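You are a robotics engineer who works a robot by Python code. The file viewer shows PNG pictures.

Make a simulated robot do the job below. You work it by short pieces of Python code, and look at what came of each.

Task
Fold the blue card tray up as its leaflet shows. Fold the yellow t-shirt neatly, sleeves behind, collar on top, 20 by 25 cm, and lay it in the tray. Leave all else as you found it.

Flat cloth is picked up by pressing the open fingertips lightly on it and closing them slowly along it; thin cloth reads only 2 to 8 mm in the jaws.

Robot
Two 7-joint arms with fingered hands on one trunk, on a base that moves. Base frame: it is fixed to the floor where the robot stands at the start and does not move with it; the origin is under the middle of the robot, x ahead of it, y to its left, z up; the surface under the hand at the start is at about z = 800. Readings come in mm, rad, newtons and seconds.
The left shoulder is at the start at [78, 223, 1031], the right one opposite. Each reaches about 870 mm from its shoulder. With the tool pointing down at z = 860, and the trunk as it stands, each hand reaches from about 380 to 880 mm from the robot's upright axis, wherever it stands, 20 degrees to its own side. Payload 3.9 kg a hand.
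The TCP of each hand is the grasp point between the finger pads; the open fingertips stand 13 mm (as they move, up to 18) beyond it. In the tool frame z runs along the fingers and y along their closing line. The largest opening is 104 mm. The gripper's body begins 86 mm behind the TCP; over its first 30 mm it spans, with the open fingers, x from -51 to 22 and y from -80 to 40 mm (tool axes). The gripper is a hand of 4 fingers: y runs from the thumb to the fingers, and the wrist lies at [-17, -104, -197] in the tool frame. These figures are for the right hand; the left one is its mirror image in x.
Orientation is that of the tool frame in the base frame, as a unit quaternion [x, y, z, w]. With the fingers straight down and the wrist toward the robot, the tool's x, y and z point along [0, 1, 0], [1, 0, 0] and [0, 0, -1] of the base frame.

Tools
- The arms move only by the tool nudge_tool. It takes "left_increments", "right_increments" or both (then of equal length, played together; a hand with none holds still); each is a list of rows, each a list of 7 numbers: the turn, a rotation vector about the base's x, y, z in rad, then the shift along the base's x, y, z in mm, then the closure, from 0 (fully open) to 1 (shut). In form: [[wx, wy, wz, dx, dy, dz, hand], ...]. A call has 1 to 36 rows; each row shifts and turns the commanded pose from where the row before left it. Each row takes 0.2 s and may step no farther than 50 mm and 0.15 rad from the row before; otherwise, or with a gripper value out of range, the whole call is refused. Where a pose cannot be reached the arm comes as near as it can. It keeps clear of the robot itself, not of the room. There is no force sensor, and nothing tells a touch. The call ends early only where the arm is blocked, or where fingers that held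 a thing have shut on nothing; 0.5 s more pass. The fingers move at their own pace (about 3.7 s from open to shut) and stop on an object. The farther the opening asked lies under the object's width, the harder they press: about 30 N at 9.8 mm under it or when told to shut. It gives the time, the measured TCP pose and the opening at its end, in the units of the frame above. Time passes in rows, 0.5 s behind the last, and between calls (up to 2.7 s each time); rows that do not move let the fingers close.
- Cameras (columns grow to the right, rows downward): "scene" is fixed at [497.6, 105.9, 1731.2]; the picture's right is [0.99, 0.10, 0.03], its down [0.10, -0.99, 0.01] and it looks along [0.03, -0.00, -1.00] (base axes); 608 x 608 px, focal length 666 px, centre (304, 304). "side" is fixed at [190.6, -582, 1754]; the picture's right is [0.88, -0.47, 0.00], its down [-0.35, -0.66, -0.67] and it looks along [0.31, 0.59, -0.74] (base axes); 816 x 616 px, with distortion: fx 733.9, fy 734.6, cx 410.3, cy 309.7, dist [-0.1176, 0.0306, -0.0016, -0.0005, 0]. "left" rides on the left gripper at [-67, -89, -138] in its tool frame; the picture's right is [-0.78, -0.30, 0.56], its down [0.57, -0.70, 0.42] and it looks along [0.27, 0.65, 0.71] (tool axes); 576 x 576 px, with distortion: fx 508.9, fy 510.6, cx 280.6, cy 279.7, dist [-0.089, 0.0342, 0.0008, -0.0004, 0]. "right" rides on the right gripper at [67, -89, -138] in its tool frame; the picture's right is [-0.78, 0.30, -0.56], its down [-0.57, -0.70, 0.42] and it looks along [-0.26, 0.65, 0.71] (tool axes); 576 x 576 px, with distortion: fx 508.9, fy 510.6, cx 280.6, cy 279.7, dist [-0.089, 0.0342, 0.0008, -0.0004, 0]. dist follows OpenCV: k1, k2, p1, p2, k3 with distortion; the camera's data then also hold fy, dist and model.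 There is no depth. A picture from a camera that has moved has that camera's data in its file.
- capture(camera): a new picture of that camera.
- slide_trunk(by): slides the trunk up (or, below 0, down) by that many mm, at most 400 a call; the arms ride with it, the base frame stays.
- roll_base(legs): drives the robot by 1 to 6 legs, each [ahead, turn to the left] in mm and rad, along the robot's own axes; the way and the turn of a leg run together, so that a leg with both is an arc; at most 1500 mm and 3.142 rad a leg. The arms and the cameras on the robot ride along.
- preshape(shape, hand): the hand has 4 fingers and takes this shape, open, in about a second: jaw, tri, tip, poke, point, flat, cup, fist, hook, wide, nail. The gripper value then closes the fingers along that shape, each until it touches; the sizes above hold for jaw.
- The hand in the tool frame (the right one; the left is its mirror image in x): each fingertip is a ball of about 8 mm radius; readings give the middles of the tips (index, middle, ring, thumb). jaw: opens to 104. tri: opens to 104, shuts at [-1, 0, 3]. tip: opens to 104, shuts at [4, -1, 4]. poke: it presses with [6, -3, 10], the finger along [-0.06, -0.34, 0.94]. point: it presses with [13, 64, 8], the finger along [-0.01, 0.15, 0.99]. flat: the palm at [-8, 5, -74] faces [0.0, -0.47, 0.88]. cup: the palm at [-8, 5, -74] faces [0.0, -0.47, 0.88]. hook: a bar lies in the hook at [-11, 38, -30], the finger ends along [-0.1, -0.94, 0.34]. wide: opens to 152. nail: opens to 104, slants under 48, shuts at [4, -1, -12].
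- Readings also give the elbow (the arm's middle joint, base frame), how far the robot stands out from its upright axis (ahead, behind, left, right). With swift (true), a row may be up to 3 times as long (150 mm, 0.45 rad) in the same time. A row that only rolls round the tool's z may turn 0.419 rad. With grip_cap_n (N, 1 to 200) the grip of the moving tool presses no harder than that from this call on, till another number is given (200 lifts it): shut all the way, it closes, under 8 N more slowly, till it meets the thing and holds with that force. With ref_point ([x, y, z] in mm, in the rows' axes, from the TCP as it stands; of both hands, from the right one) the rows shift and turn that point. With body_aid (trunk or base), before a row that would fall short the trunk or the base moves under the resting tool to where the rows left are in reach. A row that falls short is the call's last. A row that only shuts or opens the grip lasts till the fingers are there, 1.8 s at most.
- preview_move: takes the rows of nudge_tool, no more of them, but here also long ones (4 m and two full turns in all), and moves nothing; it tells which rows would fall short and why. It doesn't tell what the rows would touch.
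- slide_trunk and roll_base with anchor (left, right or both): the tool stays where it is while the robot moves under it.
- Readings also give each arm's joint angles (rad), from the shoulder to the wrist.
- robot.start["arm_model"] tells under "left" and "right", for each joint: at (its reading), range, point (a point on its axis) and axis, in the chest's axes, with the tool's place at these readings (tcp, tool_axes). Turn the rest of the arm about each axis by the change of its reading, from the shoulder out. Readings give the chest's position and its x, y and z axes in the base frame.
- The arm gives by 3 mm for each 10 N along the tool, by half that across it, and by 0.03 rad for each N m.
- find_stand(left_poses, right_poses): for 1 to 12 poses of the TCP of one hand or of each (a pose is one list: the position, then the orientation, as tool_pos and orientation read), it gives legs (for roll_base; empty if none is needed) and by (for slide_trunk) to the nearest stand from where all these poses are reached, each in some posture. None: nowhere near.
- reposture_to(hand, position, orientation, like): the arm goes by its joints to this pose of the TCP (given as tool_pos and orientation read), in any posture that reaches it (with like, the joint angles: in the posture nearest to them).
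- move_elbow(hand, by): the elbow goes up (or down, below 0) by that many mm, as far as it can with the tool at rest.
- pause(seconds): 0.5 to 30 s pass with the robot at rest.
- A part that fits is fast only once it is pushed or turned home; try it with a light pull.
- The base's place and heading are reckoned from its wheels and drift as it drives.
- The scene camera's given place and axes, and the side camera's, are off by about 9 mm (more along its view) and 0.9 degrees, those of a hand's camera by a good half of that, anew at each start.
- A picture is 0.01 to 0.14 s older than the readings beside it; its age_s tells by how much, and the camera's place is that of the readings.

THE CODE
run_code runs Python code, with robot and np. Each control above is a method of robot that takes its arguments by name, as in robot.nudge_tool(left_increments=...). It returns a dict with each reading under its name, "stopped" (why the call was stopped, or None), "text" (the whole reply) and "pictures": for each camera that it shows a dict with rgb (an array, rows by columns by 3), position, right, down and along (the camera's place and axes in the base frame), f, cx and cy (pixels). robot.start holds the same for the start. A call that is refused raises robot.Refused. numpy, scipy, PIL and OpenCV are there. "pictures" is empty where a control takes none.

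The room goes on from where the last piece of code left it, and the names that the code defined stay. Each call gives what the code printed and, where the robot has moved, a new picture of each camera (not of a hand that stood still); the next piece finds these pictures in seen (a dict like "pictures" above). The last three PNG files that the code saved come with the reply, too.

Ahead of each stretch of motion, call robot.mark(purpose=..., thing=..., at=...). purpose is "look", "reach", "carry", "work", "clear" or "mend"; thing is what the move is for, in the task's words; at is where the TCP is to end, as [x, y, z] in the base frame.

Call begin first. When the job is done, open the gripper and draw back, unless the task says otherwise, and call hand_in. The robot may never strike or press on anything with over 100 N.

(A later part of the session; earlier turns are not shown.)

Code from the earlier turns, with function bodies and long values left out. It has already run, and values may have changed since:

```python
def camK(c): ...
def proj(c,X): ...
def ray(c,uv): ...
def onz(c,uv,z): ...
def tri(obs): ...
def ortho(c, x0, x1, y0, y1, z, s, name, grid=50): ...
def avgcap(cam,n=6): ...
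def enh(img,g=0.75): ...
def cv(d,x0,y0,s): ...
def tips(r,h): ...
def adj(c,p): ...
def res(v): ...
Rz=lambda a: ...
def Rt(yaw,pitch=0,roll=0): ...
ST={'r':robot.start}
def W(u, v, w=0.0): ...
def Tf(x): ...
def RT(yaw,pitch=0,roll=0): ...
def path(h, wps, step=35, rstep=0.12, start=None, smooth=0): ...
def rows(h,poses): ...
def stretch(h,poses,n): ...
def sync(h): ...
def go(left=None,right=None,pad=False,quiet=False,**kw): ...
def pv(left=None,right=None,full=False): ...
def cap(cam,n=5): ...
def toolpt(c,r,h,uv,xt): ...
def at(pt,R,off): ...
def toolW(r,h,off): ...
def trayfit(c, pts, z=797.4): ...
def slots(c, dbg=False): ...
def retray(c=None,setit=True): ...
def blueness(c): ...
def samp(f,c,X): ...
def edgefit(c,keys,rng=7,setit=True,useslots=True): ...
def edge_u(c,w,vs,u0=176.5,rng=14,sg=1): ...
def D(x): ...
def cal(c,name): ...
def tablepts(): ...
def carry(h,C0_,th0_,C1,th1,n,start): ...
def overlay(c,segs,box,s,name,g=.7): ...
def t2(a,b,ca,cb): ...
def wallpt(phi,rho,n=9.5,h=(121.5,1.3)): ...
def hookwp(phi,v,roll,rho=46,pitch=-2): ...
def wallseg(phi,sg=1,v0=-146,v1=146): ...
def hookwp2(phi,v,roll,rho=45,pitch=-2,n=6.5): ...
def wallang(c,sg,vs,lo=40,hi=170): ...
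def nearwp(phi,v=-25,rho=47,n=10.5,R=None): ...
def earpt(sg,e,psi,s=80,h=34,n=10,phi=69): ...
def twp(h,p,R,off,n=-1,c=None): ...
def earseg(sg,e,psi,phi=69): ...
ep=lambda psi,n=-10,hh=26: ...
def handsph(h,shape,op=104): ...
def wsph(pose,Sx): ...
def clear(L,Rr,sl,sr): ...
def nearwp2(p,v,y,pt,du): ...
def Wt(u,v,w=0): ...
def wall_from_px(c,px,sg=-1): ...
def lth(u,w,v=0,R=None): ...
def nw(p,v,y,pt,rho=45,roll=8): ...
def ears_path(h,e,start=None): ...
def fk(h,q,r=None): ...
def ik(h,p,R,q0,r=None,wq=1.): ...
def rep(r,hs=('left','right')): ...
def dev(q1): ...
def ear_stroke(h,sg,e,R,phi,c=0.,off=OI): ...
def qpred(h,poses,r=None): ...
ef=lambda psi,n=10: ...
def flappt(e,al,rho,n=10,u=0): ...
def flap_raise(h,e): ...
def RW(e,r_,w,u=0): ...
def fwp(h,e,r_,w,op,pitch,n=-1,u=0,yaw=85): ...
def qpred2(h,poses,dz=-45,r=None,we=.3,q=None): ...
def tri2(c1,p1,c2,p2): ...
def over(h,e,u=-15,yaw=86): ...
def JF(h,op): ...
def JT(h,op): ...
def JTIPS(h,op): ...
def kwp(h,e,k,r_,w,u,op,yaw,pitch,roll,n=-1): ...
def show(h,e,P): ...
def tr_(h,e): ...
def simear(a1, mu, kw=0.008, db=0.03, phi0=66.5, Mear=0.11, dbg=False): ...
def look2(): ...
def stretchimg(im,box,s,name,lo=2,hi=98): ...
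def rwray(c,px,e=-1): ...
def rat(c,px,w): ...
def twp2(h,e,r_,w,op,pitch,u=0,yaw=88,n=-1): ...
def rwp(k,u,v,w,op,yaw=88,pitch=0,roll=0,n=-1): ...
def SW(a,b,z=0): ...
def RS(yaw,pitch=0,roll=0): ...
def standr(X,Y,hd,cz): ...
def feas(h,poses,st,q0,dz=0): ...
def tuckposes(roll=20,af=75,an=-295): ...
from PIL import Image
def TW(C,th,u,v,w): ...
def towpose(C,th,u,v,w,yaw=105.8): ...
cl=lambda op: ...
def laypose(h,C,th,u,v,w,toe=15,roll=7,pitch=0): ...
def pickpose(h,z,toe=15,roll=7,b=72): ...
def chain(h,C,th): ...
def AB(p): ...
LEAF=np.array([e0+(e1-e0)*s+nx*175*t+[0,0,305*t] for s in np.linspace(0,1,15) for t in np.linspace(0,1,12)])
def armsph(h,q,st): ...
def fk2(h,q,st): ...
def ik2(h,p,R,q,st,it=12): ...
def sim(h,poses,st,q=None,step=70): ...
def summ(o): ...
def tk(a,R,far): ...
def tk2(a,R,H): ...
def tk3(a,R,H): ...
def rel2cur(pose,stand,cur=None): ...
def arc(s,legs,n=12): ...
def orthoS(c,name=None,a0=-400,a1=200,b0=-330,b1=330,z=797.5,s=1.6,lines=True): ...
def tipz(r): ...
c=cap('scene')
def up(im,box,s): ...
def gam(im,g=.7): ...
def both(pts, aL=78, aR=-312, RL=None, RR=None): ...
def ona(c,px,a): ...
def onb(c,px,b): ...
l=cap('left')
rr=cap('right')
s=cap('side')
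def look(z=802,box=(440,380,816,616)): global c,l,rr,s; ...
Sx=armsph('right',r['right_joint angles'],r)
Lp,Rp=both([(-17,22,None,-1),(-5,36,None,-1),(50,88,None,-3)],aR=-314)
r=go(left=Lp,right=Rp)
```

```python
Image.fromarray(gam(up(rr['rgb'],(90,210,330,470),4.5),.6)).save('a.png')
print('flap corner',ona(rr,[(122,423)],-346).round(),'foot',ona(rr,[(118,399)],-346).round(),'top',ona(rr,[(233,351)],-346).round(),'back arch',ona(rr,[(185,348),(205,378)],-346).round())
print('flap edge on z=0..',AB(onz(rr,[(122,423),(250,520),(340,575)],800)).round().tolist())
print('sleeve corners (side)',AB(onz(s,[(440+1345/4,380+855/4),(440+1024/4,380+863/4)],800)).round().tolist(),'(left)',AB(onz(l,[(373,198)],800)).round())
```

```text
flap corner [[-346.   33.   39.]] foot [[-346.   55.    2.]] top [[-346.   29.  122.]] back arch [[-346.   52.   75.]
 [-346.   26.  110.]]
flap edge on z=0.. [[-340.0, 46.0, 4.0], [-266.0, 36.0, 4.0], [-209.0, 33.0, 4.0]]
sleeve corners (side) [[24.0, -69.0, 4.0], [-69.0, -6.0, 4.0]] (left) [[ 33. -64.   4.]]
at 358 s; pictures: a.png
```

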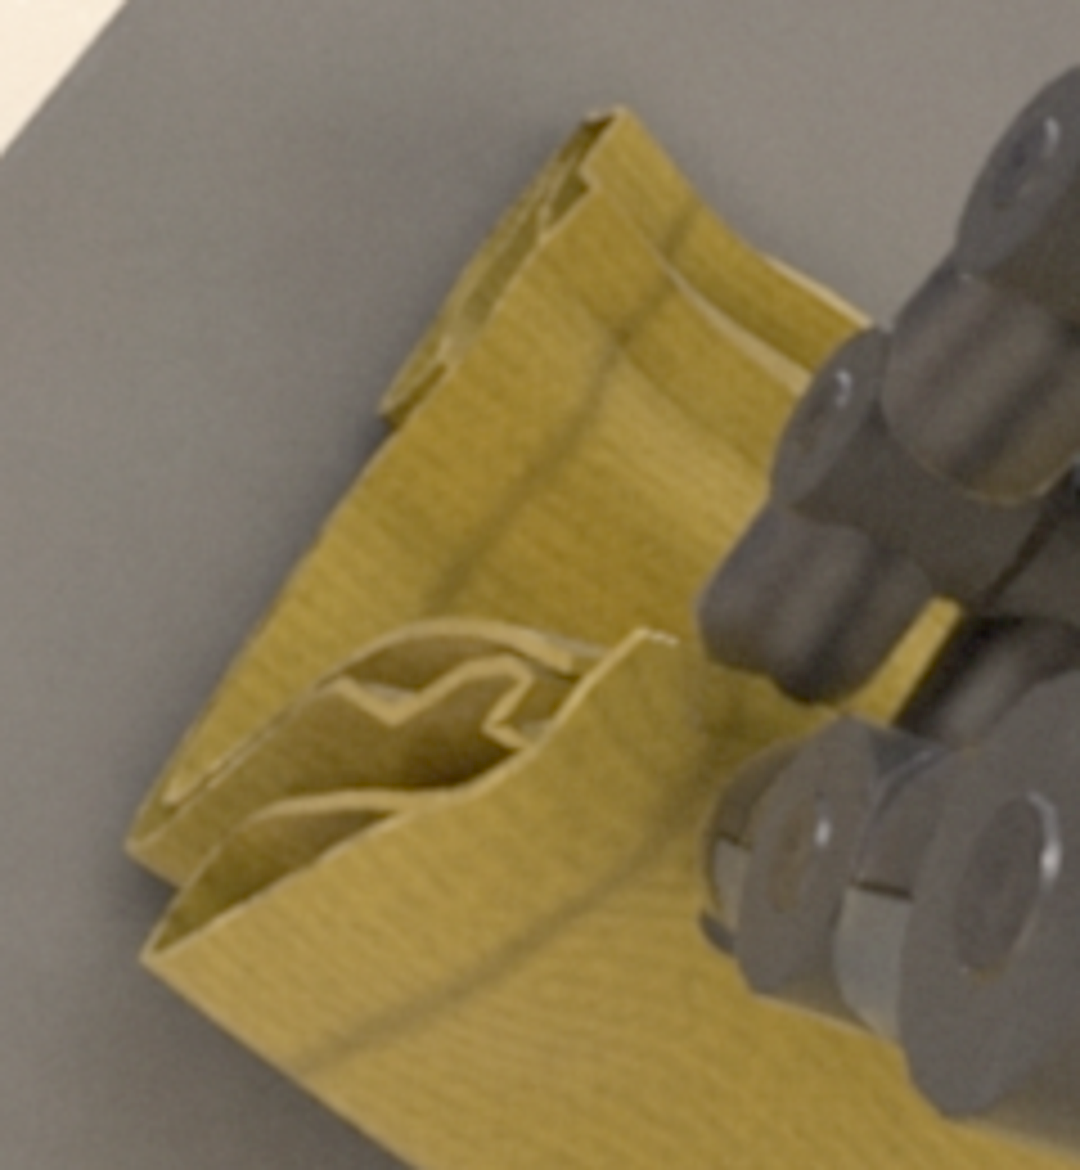

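```python
Lp=path('left',[(SW(54,146,181),None,None,-6)]);Rp=path('right',[(SW(-329,88,122),None,None,-6)])
print(np.linalg.norm(Lp[-1][0]-Rp[-1][0]))
oL=qpred('left',Lp);Sx=armsph('left',oL[-1,:7],ST['r']);print('leaf',(np.linalg.norm(Sx[:,None,:3]-LEAF[None],axis=2)-Sx[:,3:]).min())
pv(left=Lp,right=Rp)
r=go(left=Lp,right=Rp);tipz(r);look()
```

```text
391.8341485884047
left qmin [1.28, 1.17, -1.45, 1.69, 1.47, -0.66, -0.26, 0.0] 
     qmax [1.32, 1.51, -1.37, 1.97, 1.64, -0.57, -0.18, 0.0]
leaf 117.55478854389698
every row is in reach
left fingertips at the last pose, as now bent (base frame): [[786.0, -306.0, 972.0], [804.0, -302.0, 977.0], [821.0, -294.0, 985.0], [791.0, -291.0, 978.0]]
right fingertips at the last pose, as now bent (base frame): [[407.0, -376.0, 915.0], [426.0, -375.0, 915.0], [446.0, -378.0, 918.0], [417.0, -392.0, 916.0]]
left [791.4, -293.2, 977.8] err [-1.9  0.1  0.8] [-0.004  0.002  0.002] open 1.6 q [1.33, 1.52, -1.38, 1.98, 1.64, -0.66, -0.25] elbow [564.0, 107.0, 1230.0]
right [416.2, -386.2, 917.7] err [-1.1  0.2 -0.3] [-0.002 -0.001 -0.   ] open 4.3 q [1.71, 1.16, -1.69, 2.34, 2.29, -0.77, -1.09] elbow [197.0, -692.1, 1267.1]
t 360.0 stopped None chest [139.9, -196.2, 1161.1] []
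left tips abz [[45.7, 133.9, 971.6], [63.9, 135.8, 977.3], [81.8, 142.9, 985.1], [52.0, 147.7, 977.9]] tool [[-7.8, 12.1, 5.1], [11.2, 10.4, 3.5], [30.5, 3.7, -0.4], [-0.1, -1.5, -0.2]]
right tips abz [[-337.9, 98.7, 913.6], [-318.7, 97.1, 913.7], [-300.4, 93.0, 917.1], [-330.2, 81.0, 915.7]] tool [[7.9, 10.3, 4.3], [-11.3, 8.7, 4.2], [-29.6, 4.7, 0.7], [0.2, -7.3, 1.8]]
at 361 s; pictures: scene, right, left, side, a.png, b.png
```

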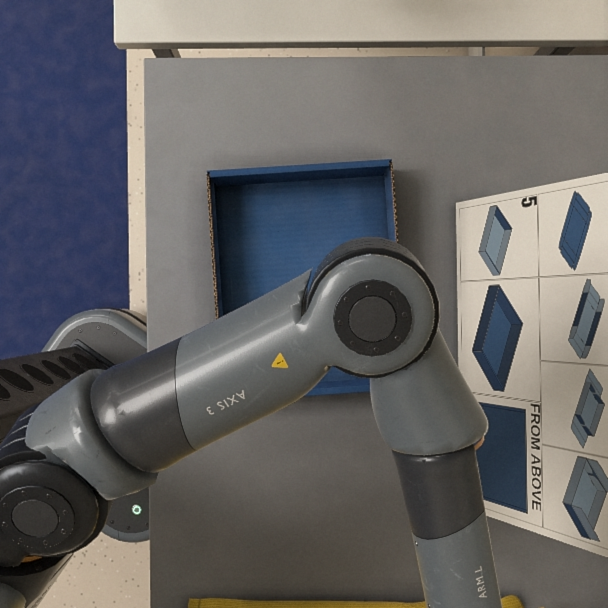

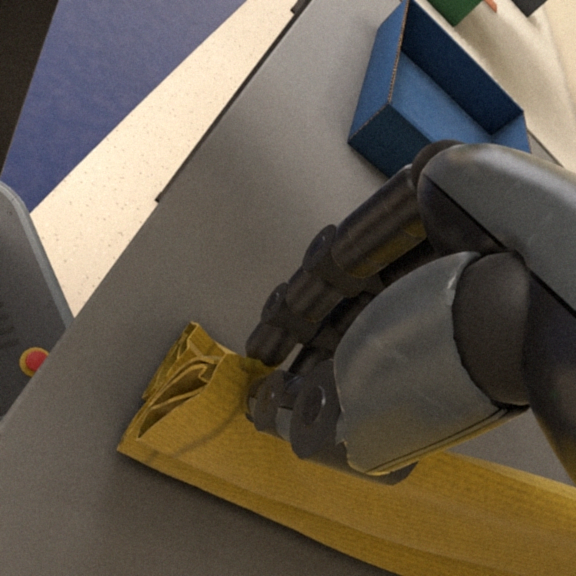

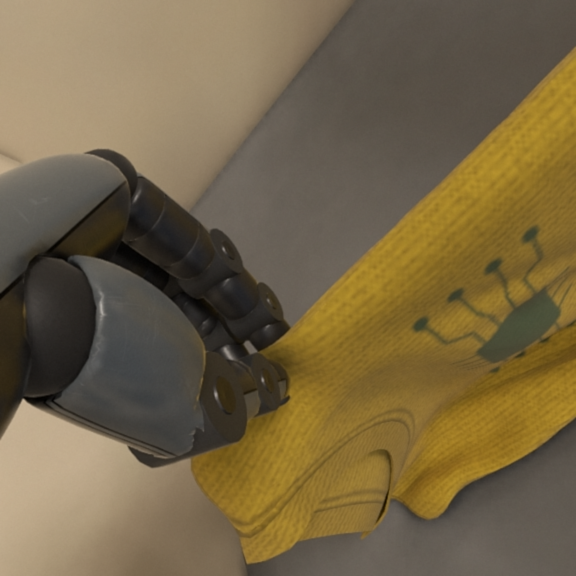

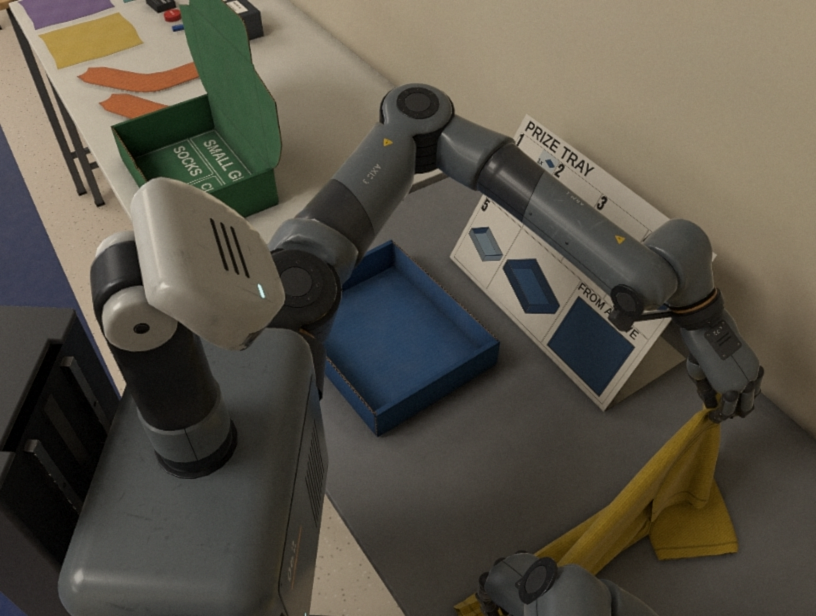

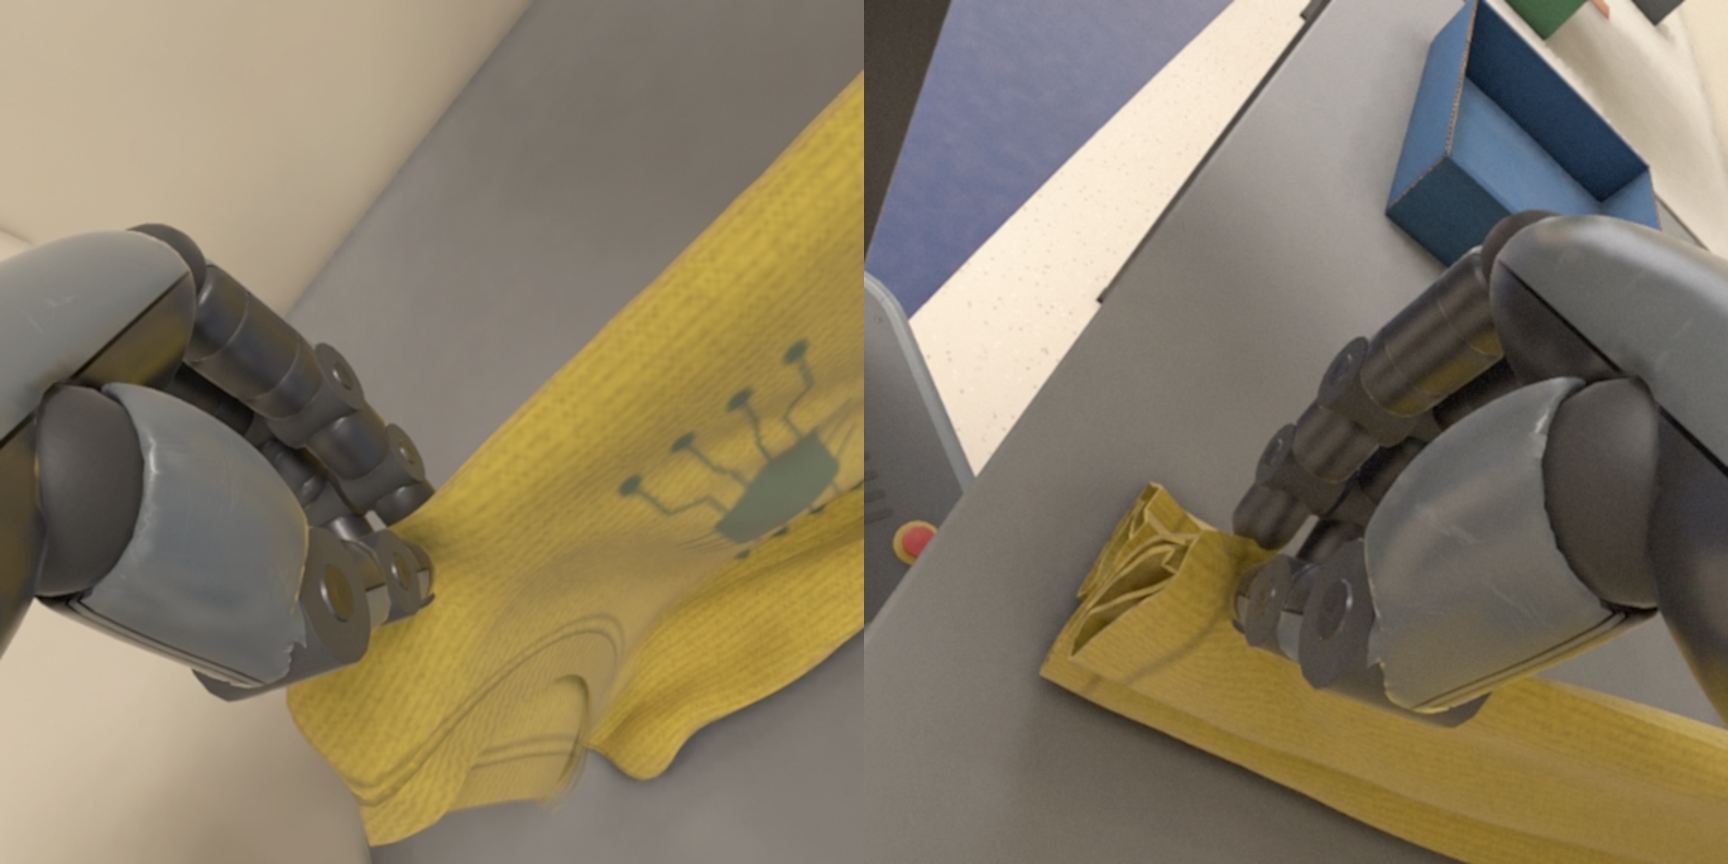

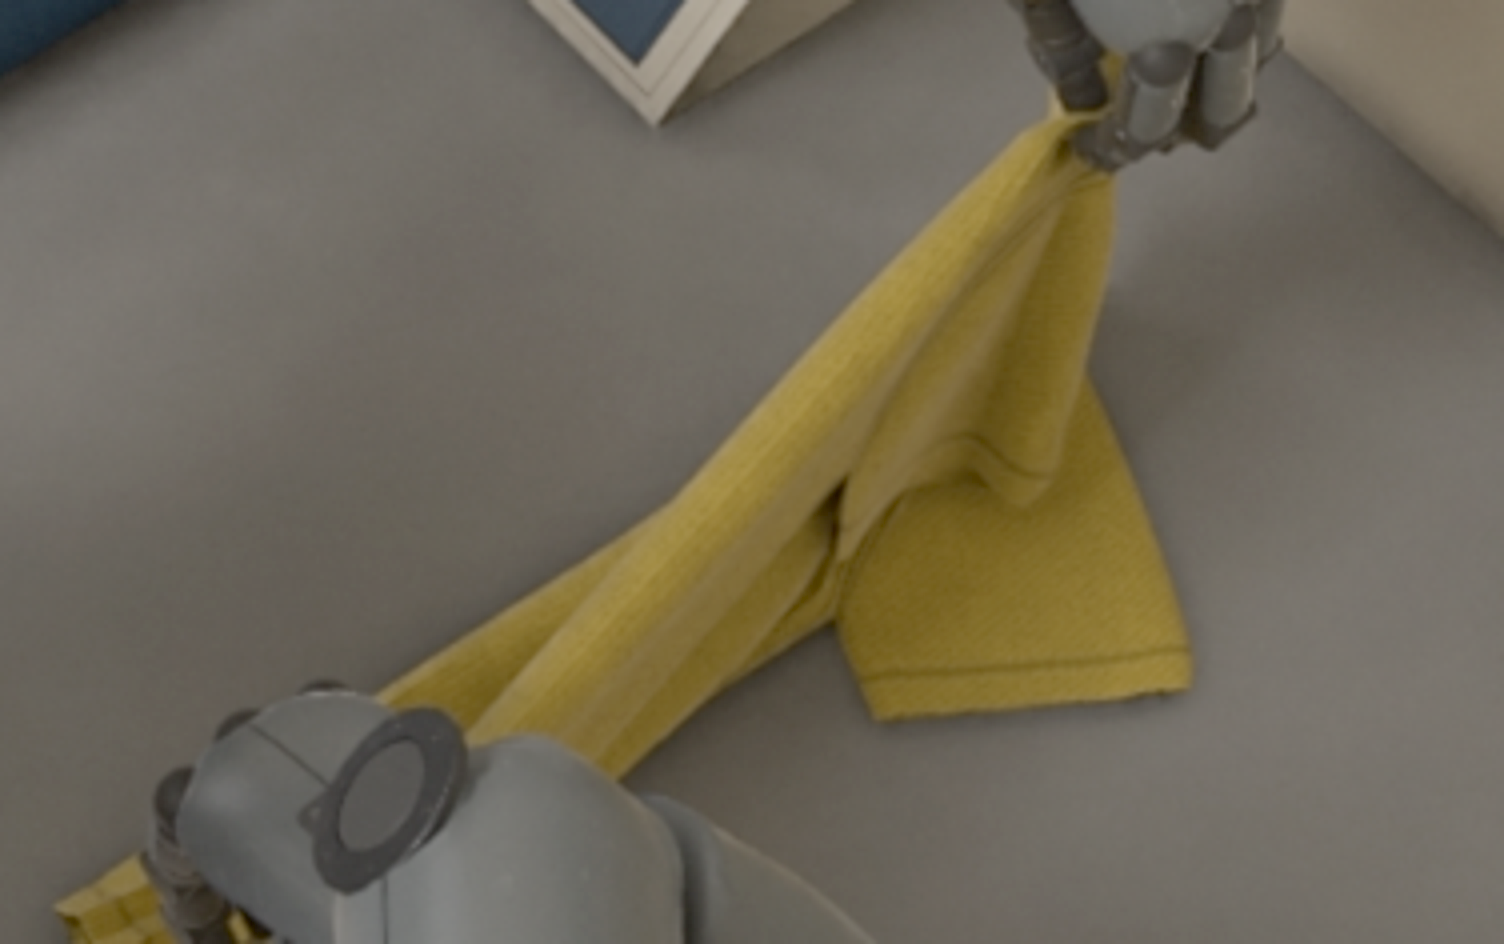

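```python
for a in(15,30,45): print(a,ona(s,[(697.5,505.8)],a).round().tolist())
print('first sleeve',AB(onz(s,[(440+1190/4,380+688/4),(440+876/4,380+720/4)],800)).round().tolist())
XL=[(153,151),(134,138),(113,125),(95,108),(81,86),(70,62),(56,44),(34,28),(10,15),(-10,8)]
XR=[(103,102),(96,95),(89,88),(83,80),(77,71),(69,58),(56,44),(34,28),(10,15),(-10,8)]
def cone(XL,XR):
    L=[];R_=[]
    for (xl,hl),(xr,hr) in zip(XL,XR):
        ph=np.arctan2((xl+hl-xr-hr)/2,392);aR=-314-(xr+hr)/2*np.sin(ph)
        aL=aR+np.sqrt(392**2-(xl-xr)**2-(hl-hr)**2)
        L.append((SW(aL,xl-20,hl+12.5),None,None,-1));R_.append((SW(aR,xr-20,hr+12.5),None,None,-1))
    return L,R_
Lw,Rw=cone(XL,XR);print([AB(w[0]).round().tolist() for w in Lw]);print([AB(w[0]).round().tolist() for w in Rw])
Lp=path('left',Lw[:5]);Rp=path('right',Rw[:5])
robot.mark(purpose='work',thing='yellow t-shirt',at=[float(x) for x in Lw[-1][0]])
r=go(left=Lp,right=Rp);look()
```

```text
15 [[15.0, 82.0, 31.0]]
30 [[30.0, 86.0, 7.0]]
45 [[45.0, 90.0, -16.0]]
first sleeve [[26.0, 4.0, 4.0], [-74.0, 60.0, 4.0]]
[[59.0, 133.0, 163.0], [64.0, 114.0, 150.0], [69.0, 93.0, 137.0], [73.0, 75.0, 120.0], [76.0, 61.0, 98.0], [78.0, 50.0, 74.0], [78.0, 36.0, 56.0], [78.0, 14.0, 40.0], [78.0, -10.0, 27.0], [78.0, -30.0, 20.0]]
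[[-327.0, 83.0, 114.0], [-324.0, 76.0, 107.0], [-321.0, 69.0, 100.0], [-318.0, 63.0, 92.0], [-316.0, 57.0, 83.0], [-314.0, 49.0, 70.0], [-314.0, 36.0, 56.0], [-314.0, 14.0, 40.0], [-314.0, -10.0, 27.0], [-314.0, -30.0, 20.0]]
left [820.3, -375.6, 895.9] err [-2.6  0.3  1.4] [ 0. -0.  0.] open 1.6 q [1.29, 1.16, -1.46, 1.67, 1.47, -0.56, -0.17] elbow [607.1, 23.9, 1181.1]
right [432.0, -415.4, 879.2] err [-1.3  0.6 -0.3] [-0.002 -0.001 -0.   ] open 4.3 q [1.62, 1.13, -1.73, 2.22, 2.27, -0.78, -1.22] elbow [205.1, -694.9, 1244.9]
t 362.1 stopped None chest [139.3, -195.5, 1161.1] []
at 362 s; pictures: scene, right, left, side, a.png, b.png
```

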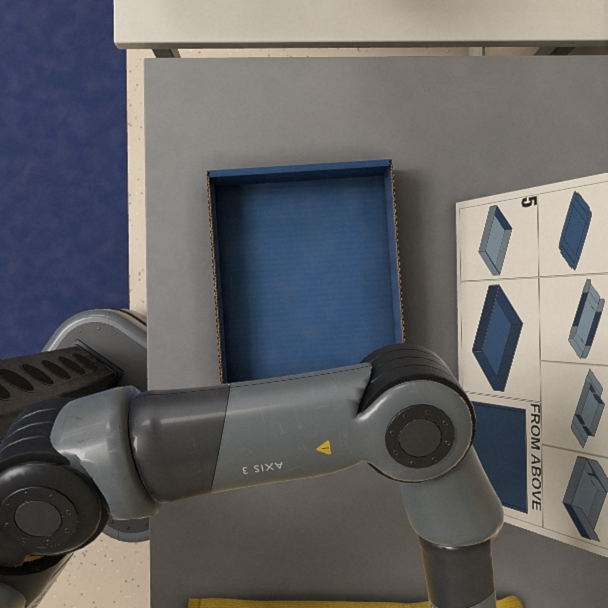

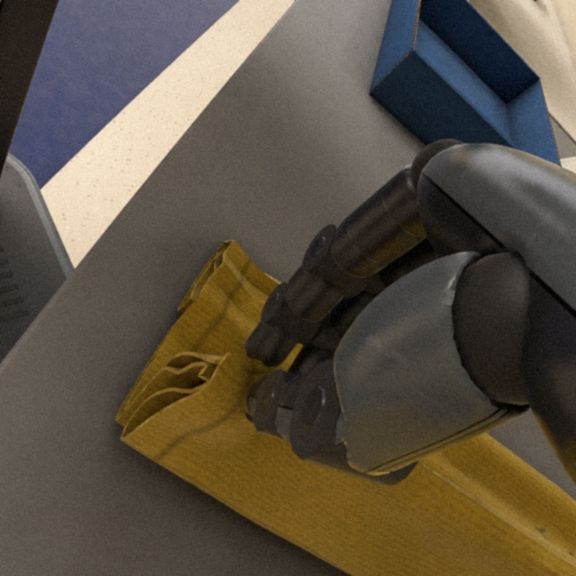

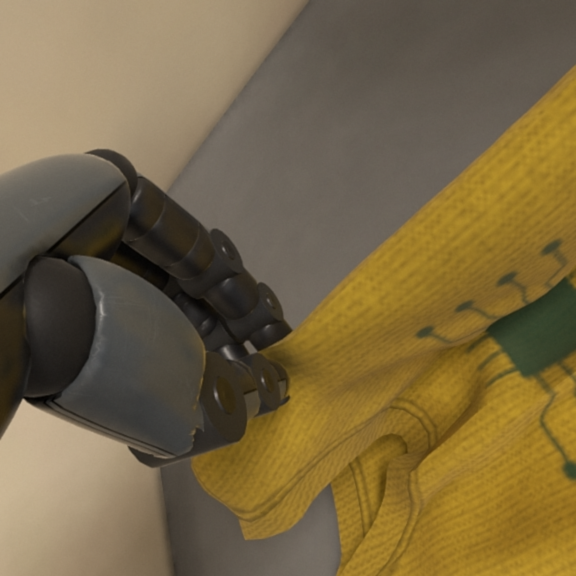

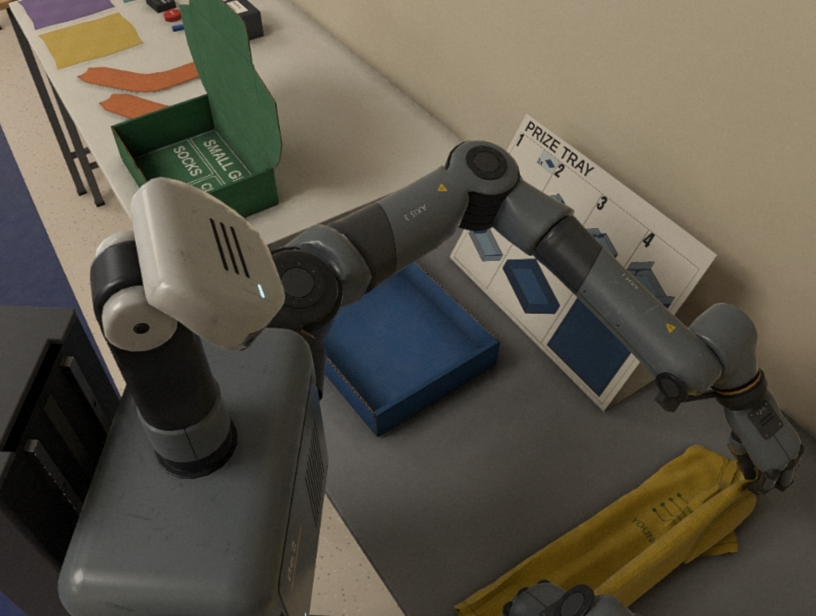

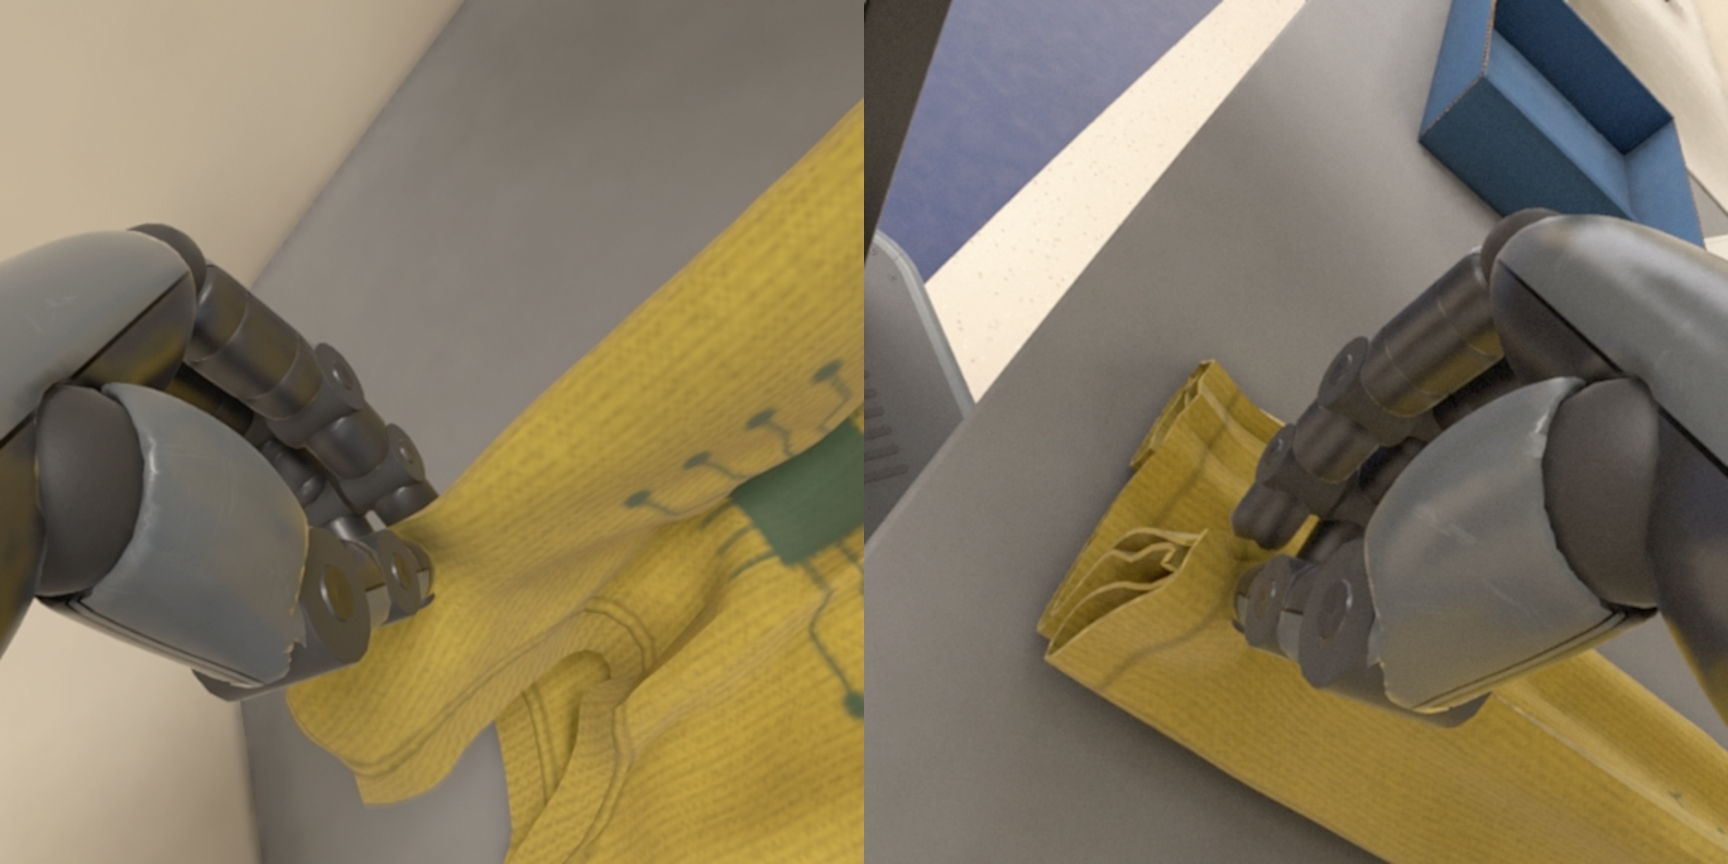

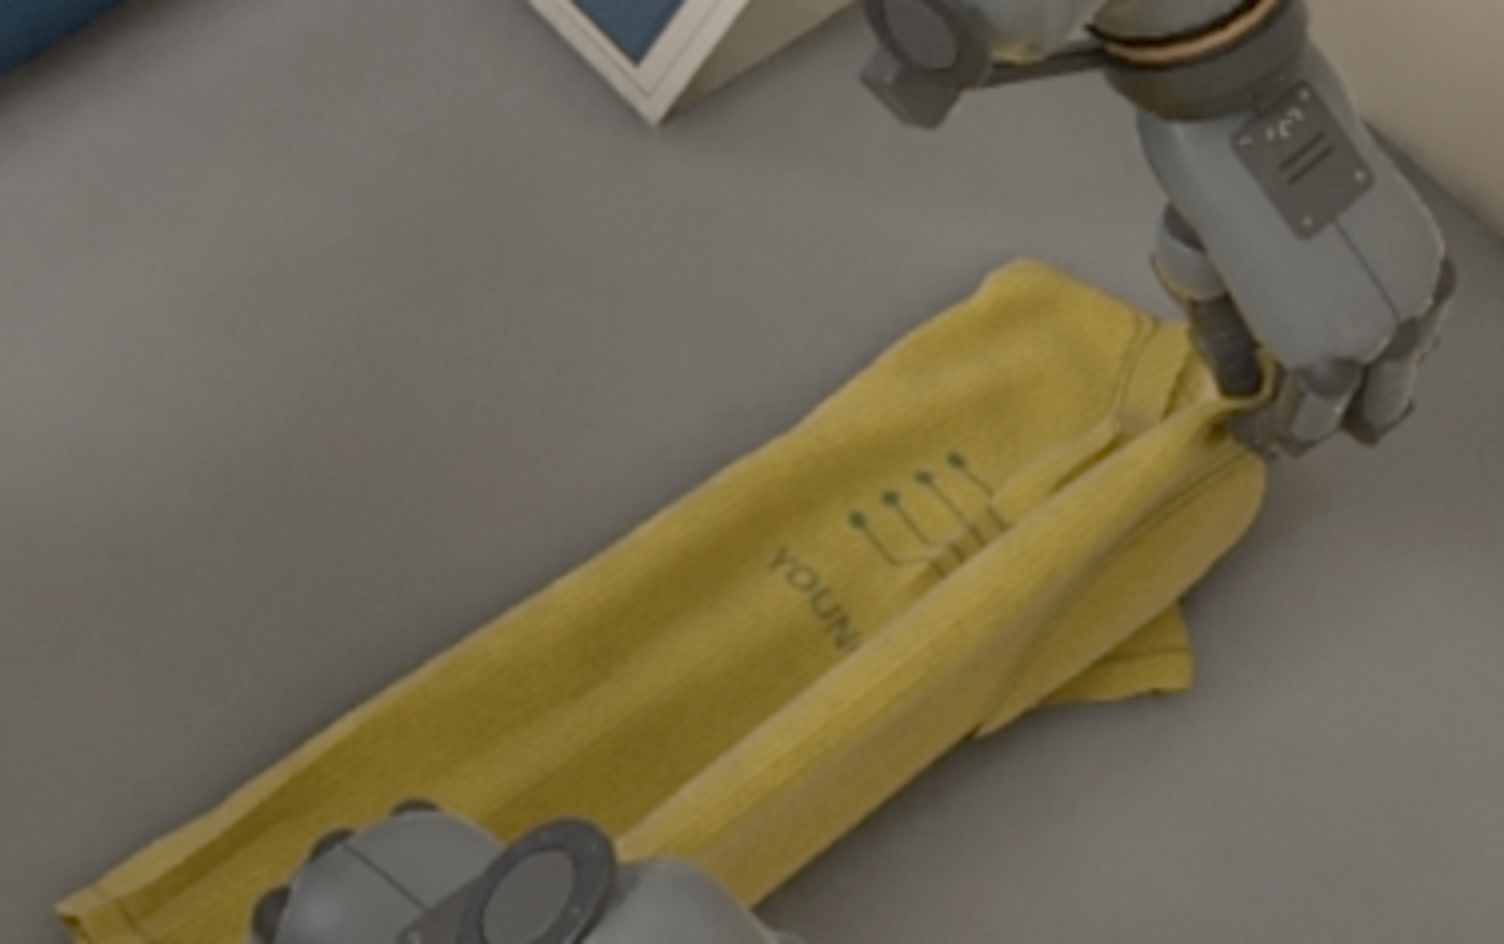

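```python
Lp=path('left',Lw[5:]);Rp=path('right',Rw[5:])
r=go(left=Lp,right=Rp);tipz(r);look()
Sx=armsph('right',r['right_joint angles'],r);print('wall',(AB(Sx[:,:3])[:,1]-Sx[:,3]).min()+322)
```

```text
left [831.2, -464.9, 818.1] err [-2.2  1.4  1.6] [ 0.001 -0.006 -0.002] open 1.6 q [1.26, 0.76, -1.52, 1.26, 1.44, -0.49, -0.2] elbow [612.0, -76.8, 1128.2]
right [442.0, -501.4, 817.1] err [-1.1  1.1  0.6] [-0.002 -0.003 -0.001] open 4.3 q [1.45, 1.14, -1.74, 1.98, 2.3, -0.89, -1.51] elbow [193.0, -706.1, 1206.7]
t 363.9 stopped None chest [139.8, -194.9, 1160.5] []
left tips abz [[69.5, -40.7, 811.8], [87.6, -38.8, 817.6], [105.5, -31.9, 825.7], [75.8, -26.9, 818.2]] tool [[-7.8, 12.1, 5.1], [11.2, 10.4, 3.5], [30.5, 3.7, -0.4], [-0.1, -1.5, -0.2]]
right tips abz [[-322.9, -18.4, 813.0], [-303.7, -20.0, 813.1], [-285.4, -24.1, 816.6], [-315.2, -36.1, 815.1]] tool [[7.9, 10.3, 4.3], [-11.3, 8.7, 4.2], [-29.6, 4.7, 0.7], [0.2, -7.3, 1.8]]
wall 53.406738208475076
at 364 s; pictures: scene, right, left, side, a.png, b.png
```

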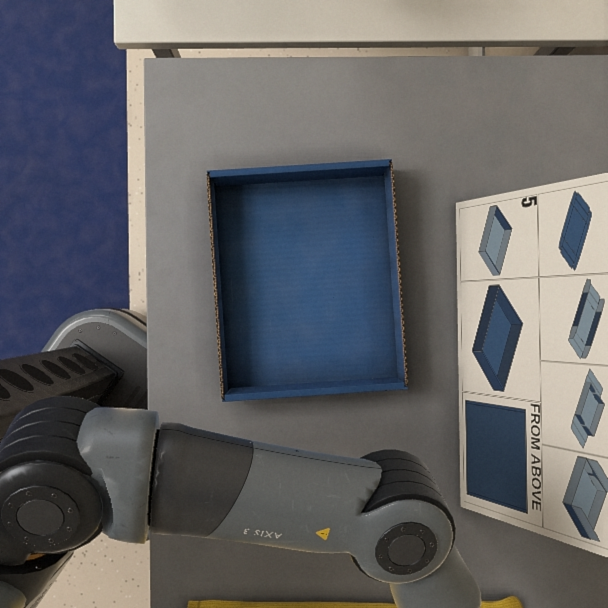

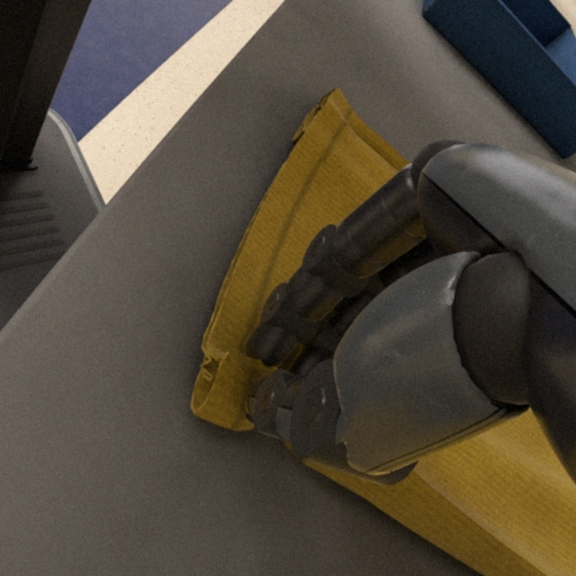

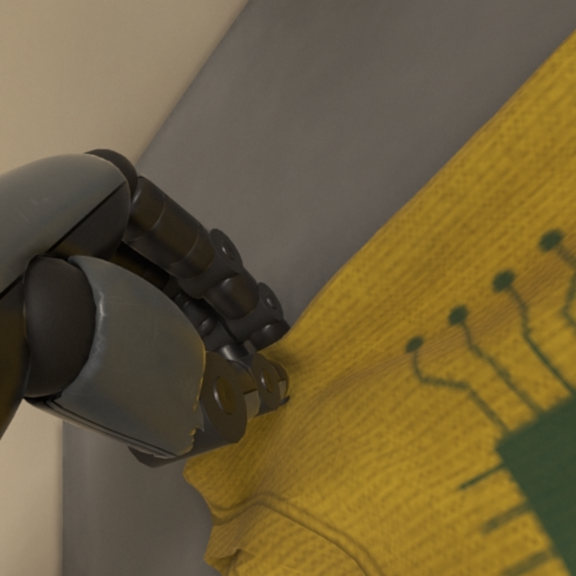

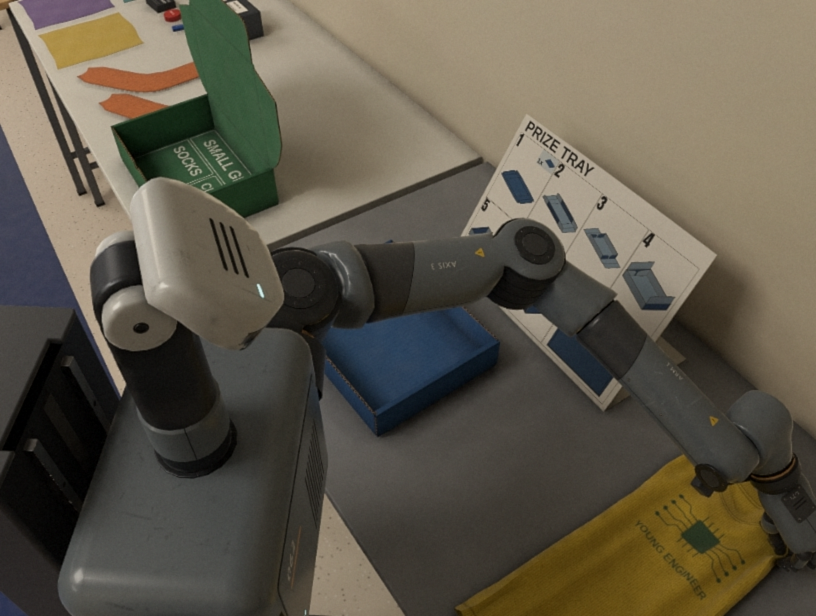

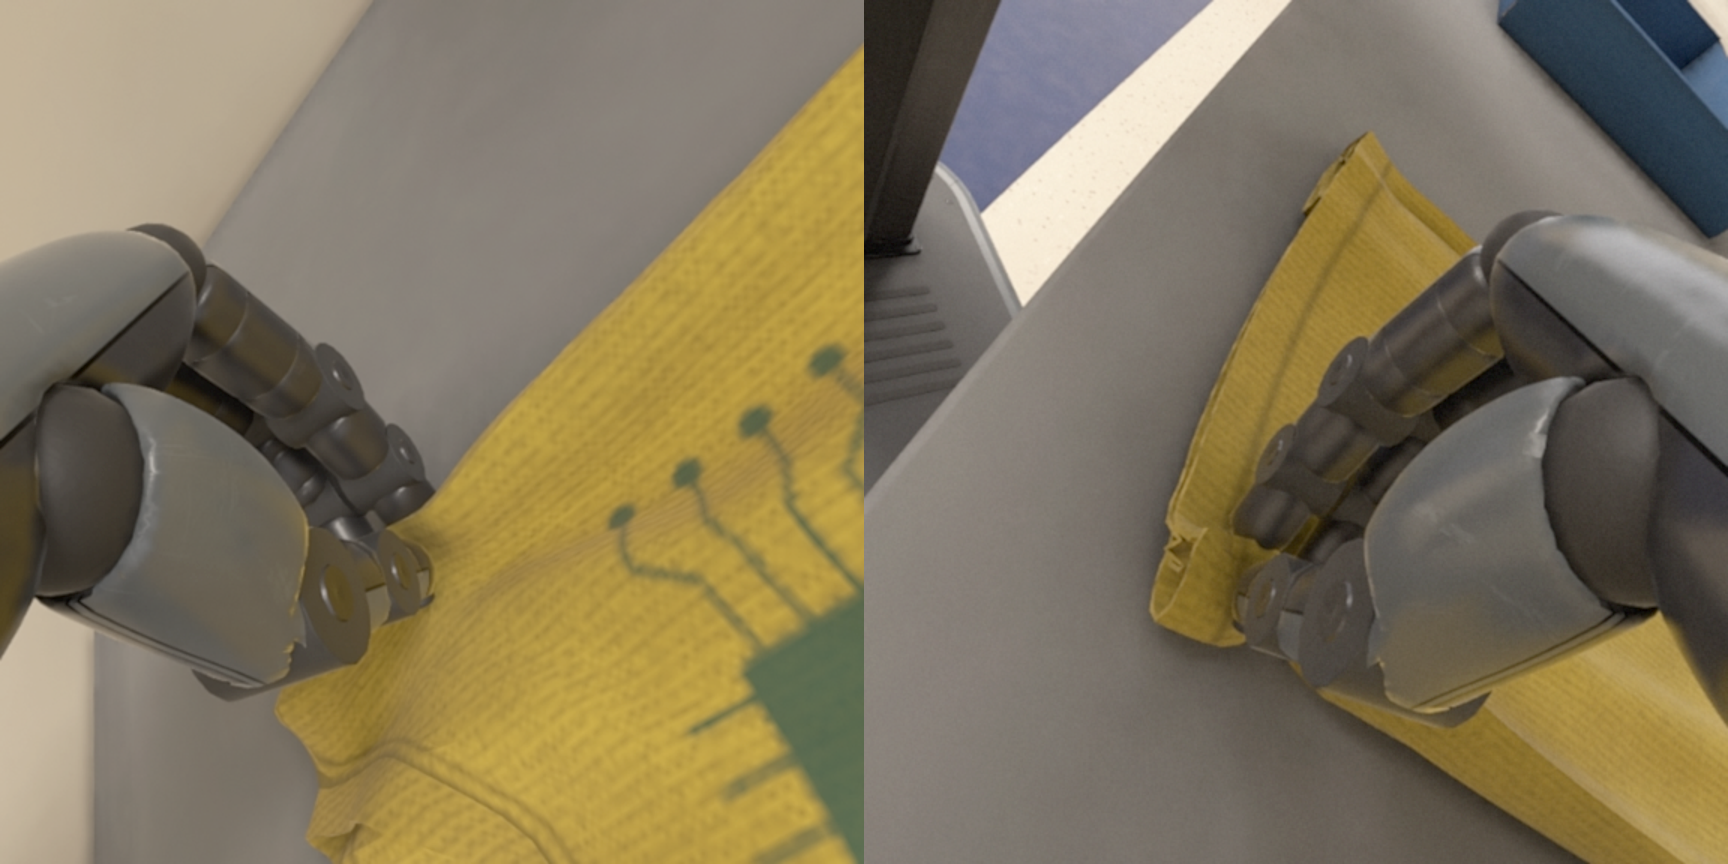

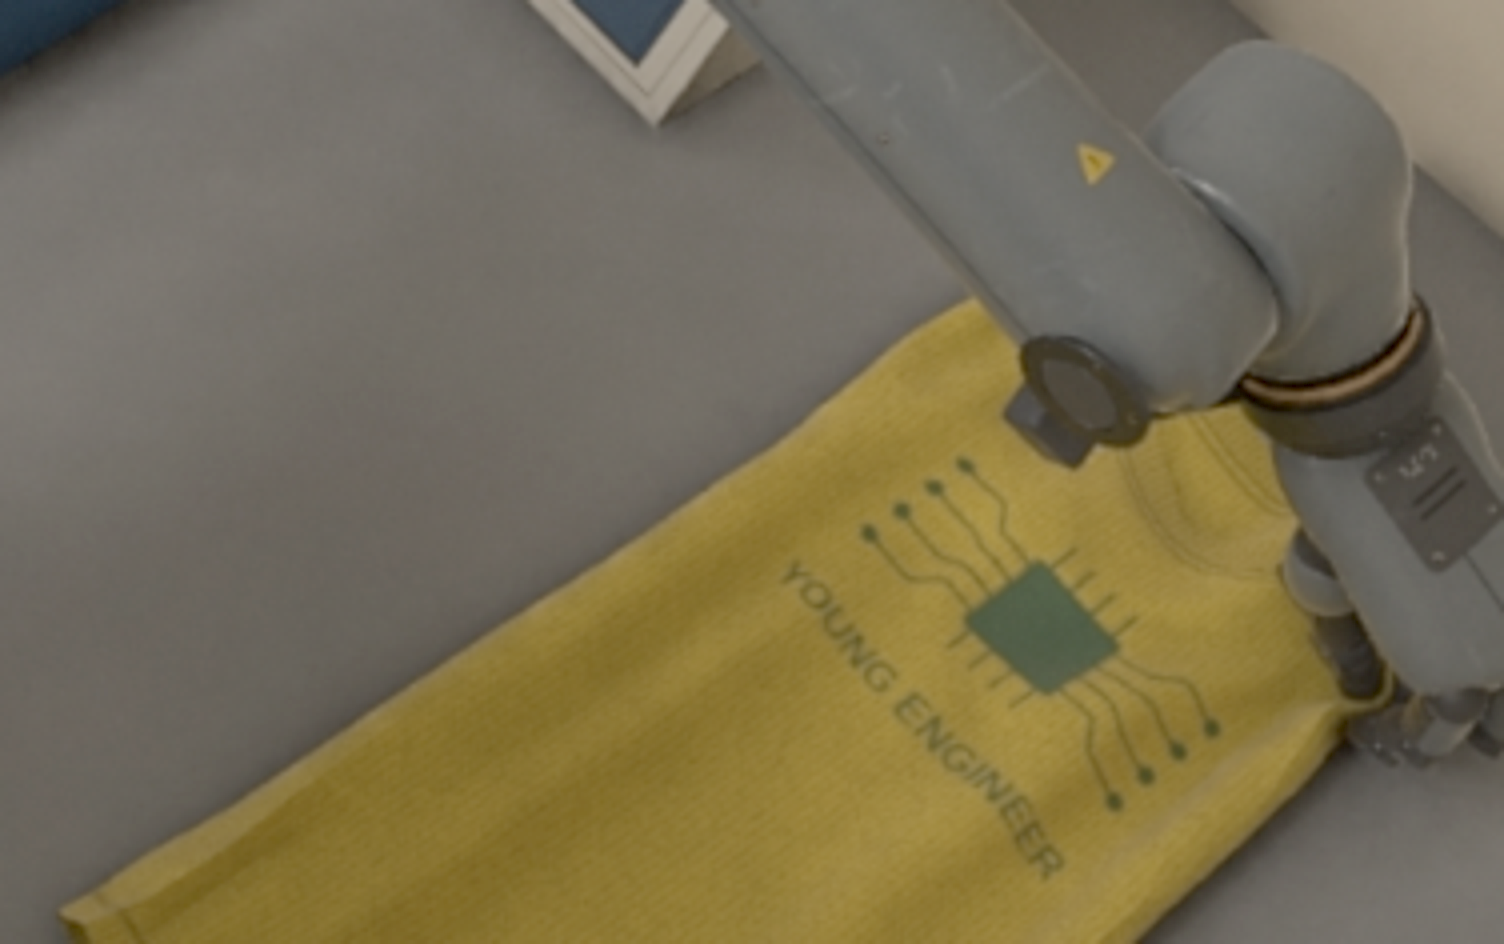

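```python
def orth3(z=808,b0=-120,b1=220,s_=1.75):
    Image.fromarray(gam(np.hstack([orthoS(k,None,b0=b0,b1=b1,z=z,s=s_) for k in(s,rr,l)]),.8)).save('o.png')
orth3()
def ymask(im):
    f=im.astype(float);return (f[...,0]-f[...,2]>0.42*f[...,0])&(f[...,0]>35)&(f[...,1]>.6*f[...,0])
m=ymask(c['rgb'])
for x in(192,230,270,310,350,390,500,515):
    ys=np.where(m[560:,x])[0]
    if len(ys): print(AB(onz(c,[(x,560+ys[0]-.5)],806))[0,:2].round(1),end=' ')
```

```text
[-341.   168.4] [-289.2  167.3] [-234.5  164.7] [-179.7  163.5] [-124.7  162.3] [-69.7 159.7] [ 82.6 160.5] [103.5 164.2]
at 364 s; pictures: o.png
```

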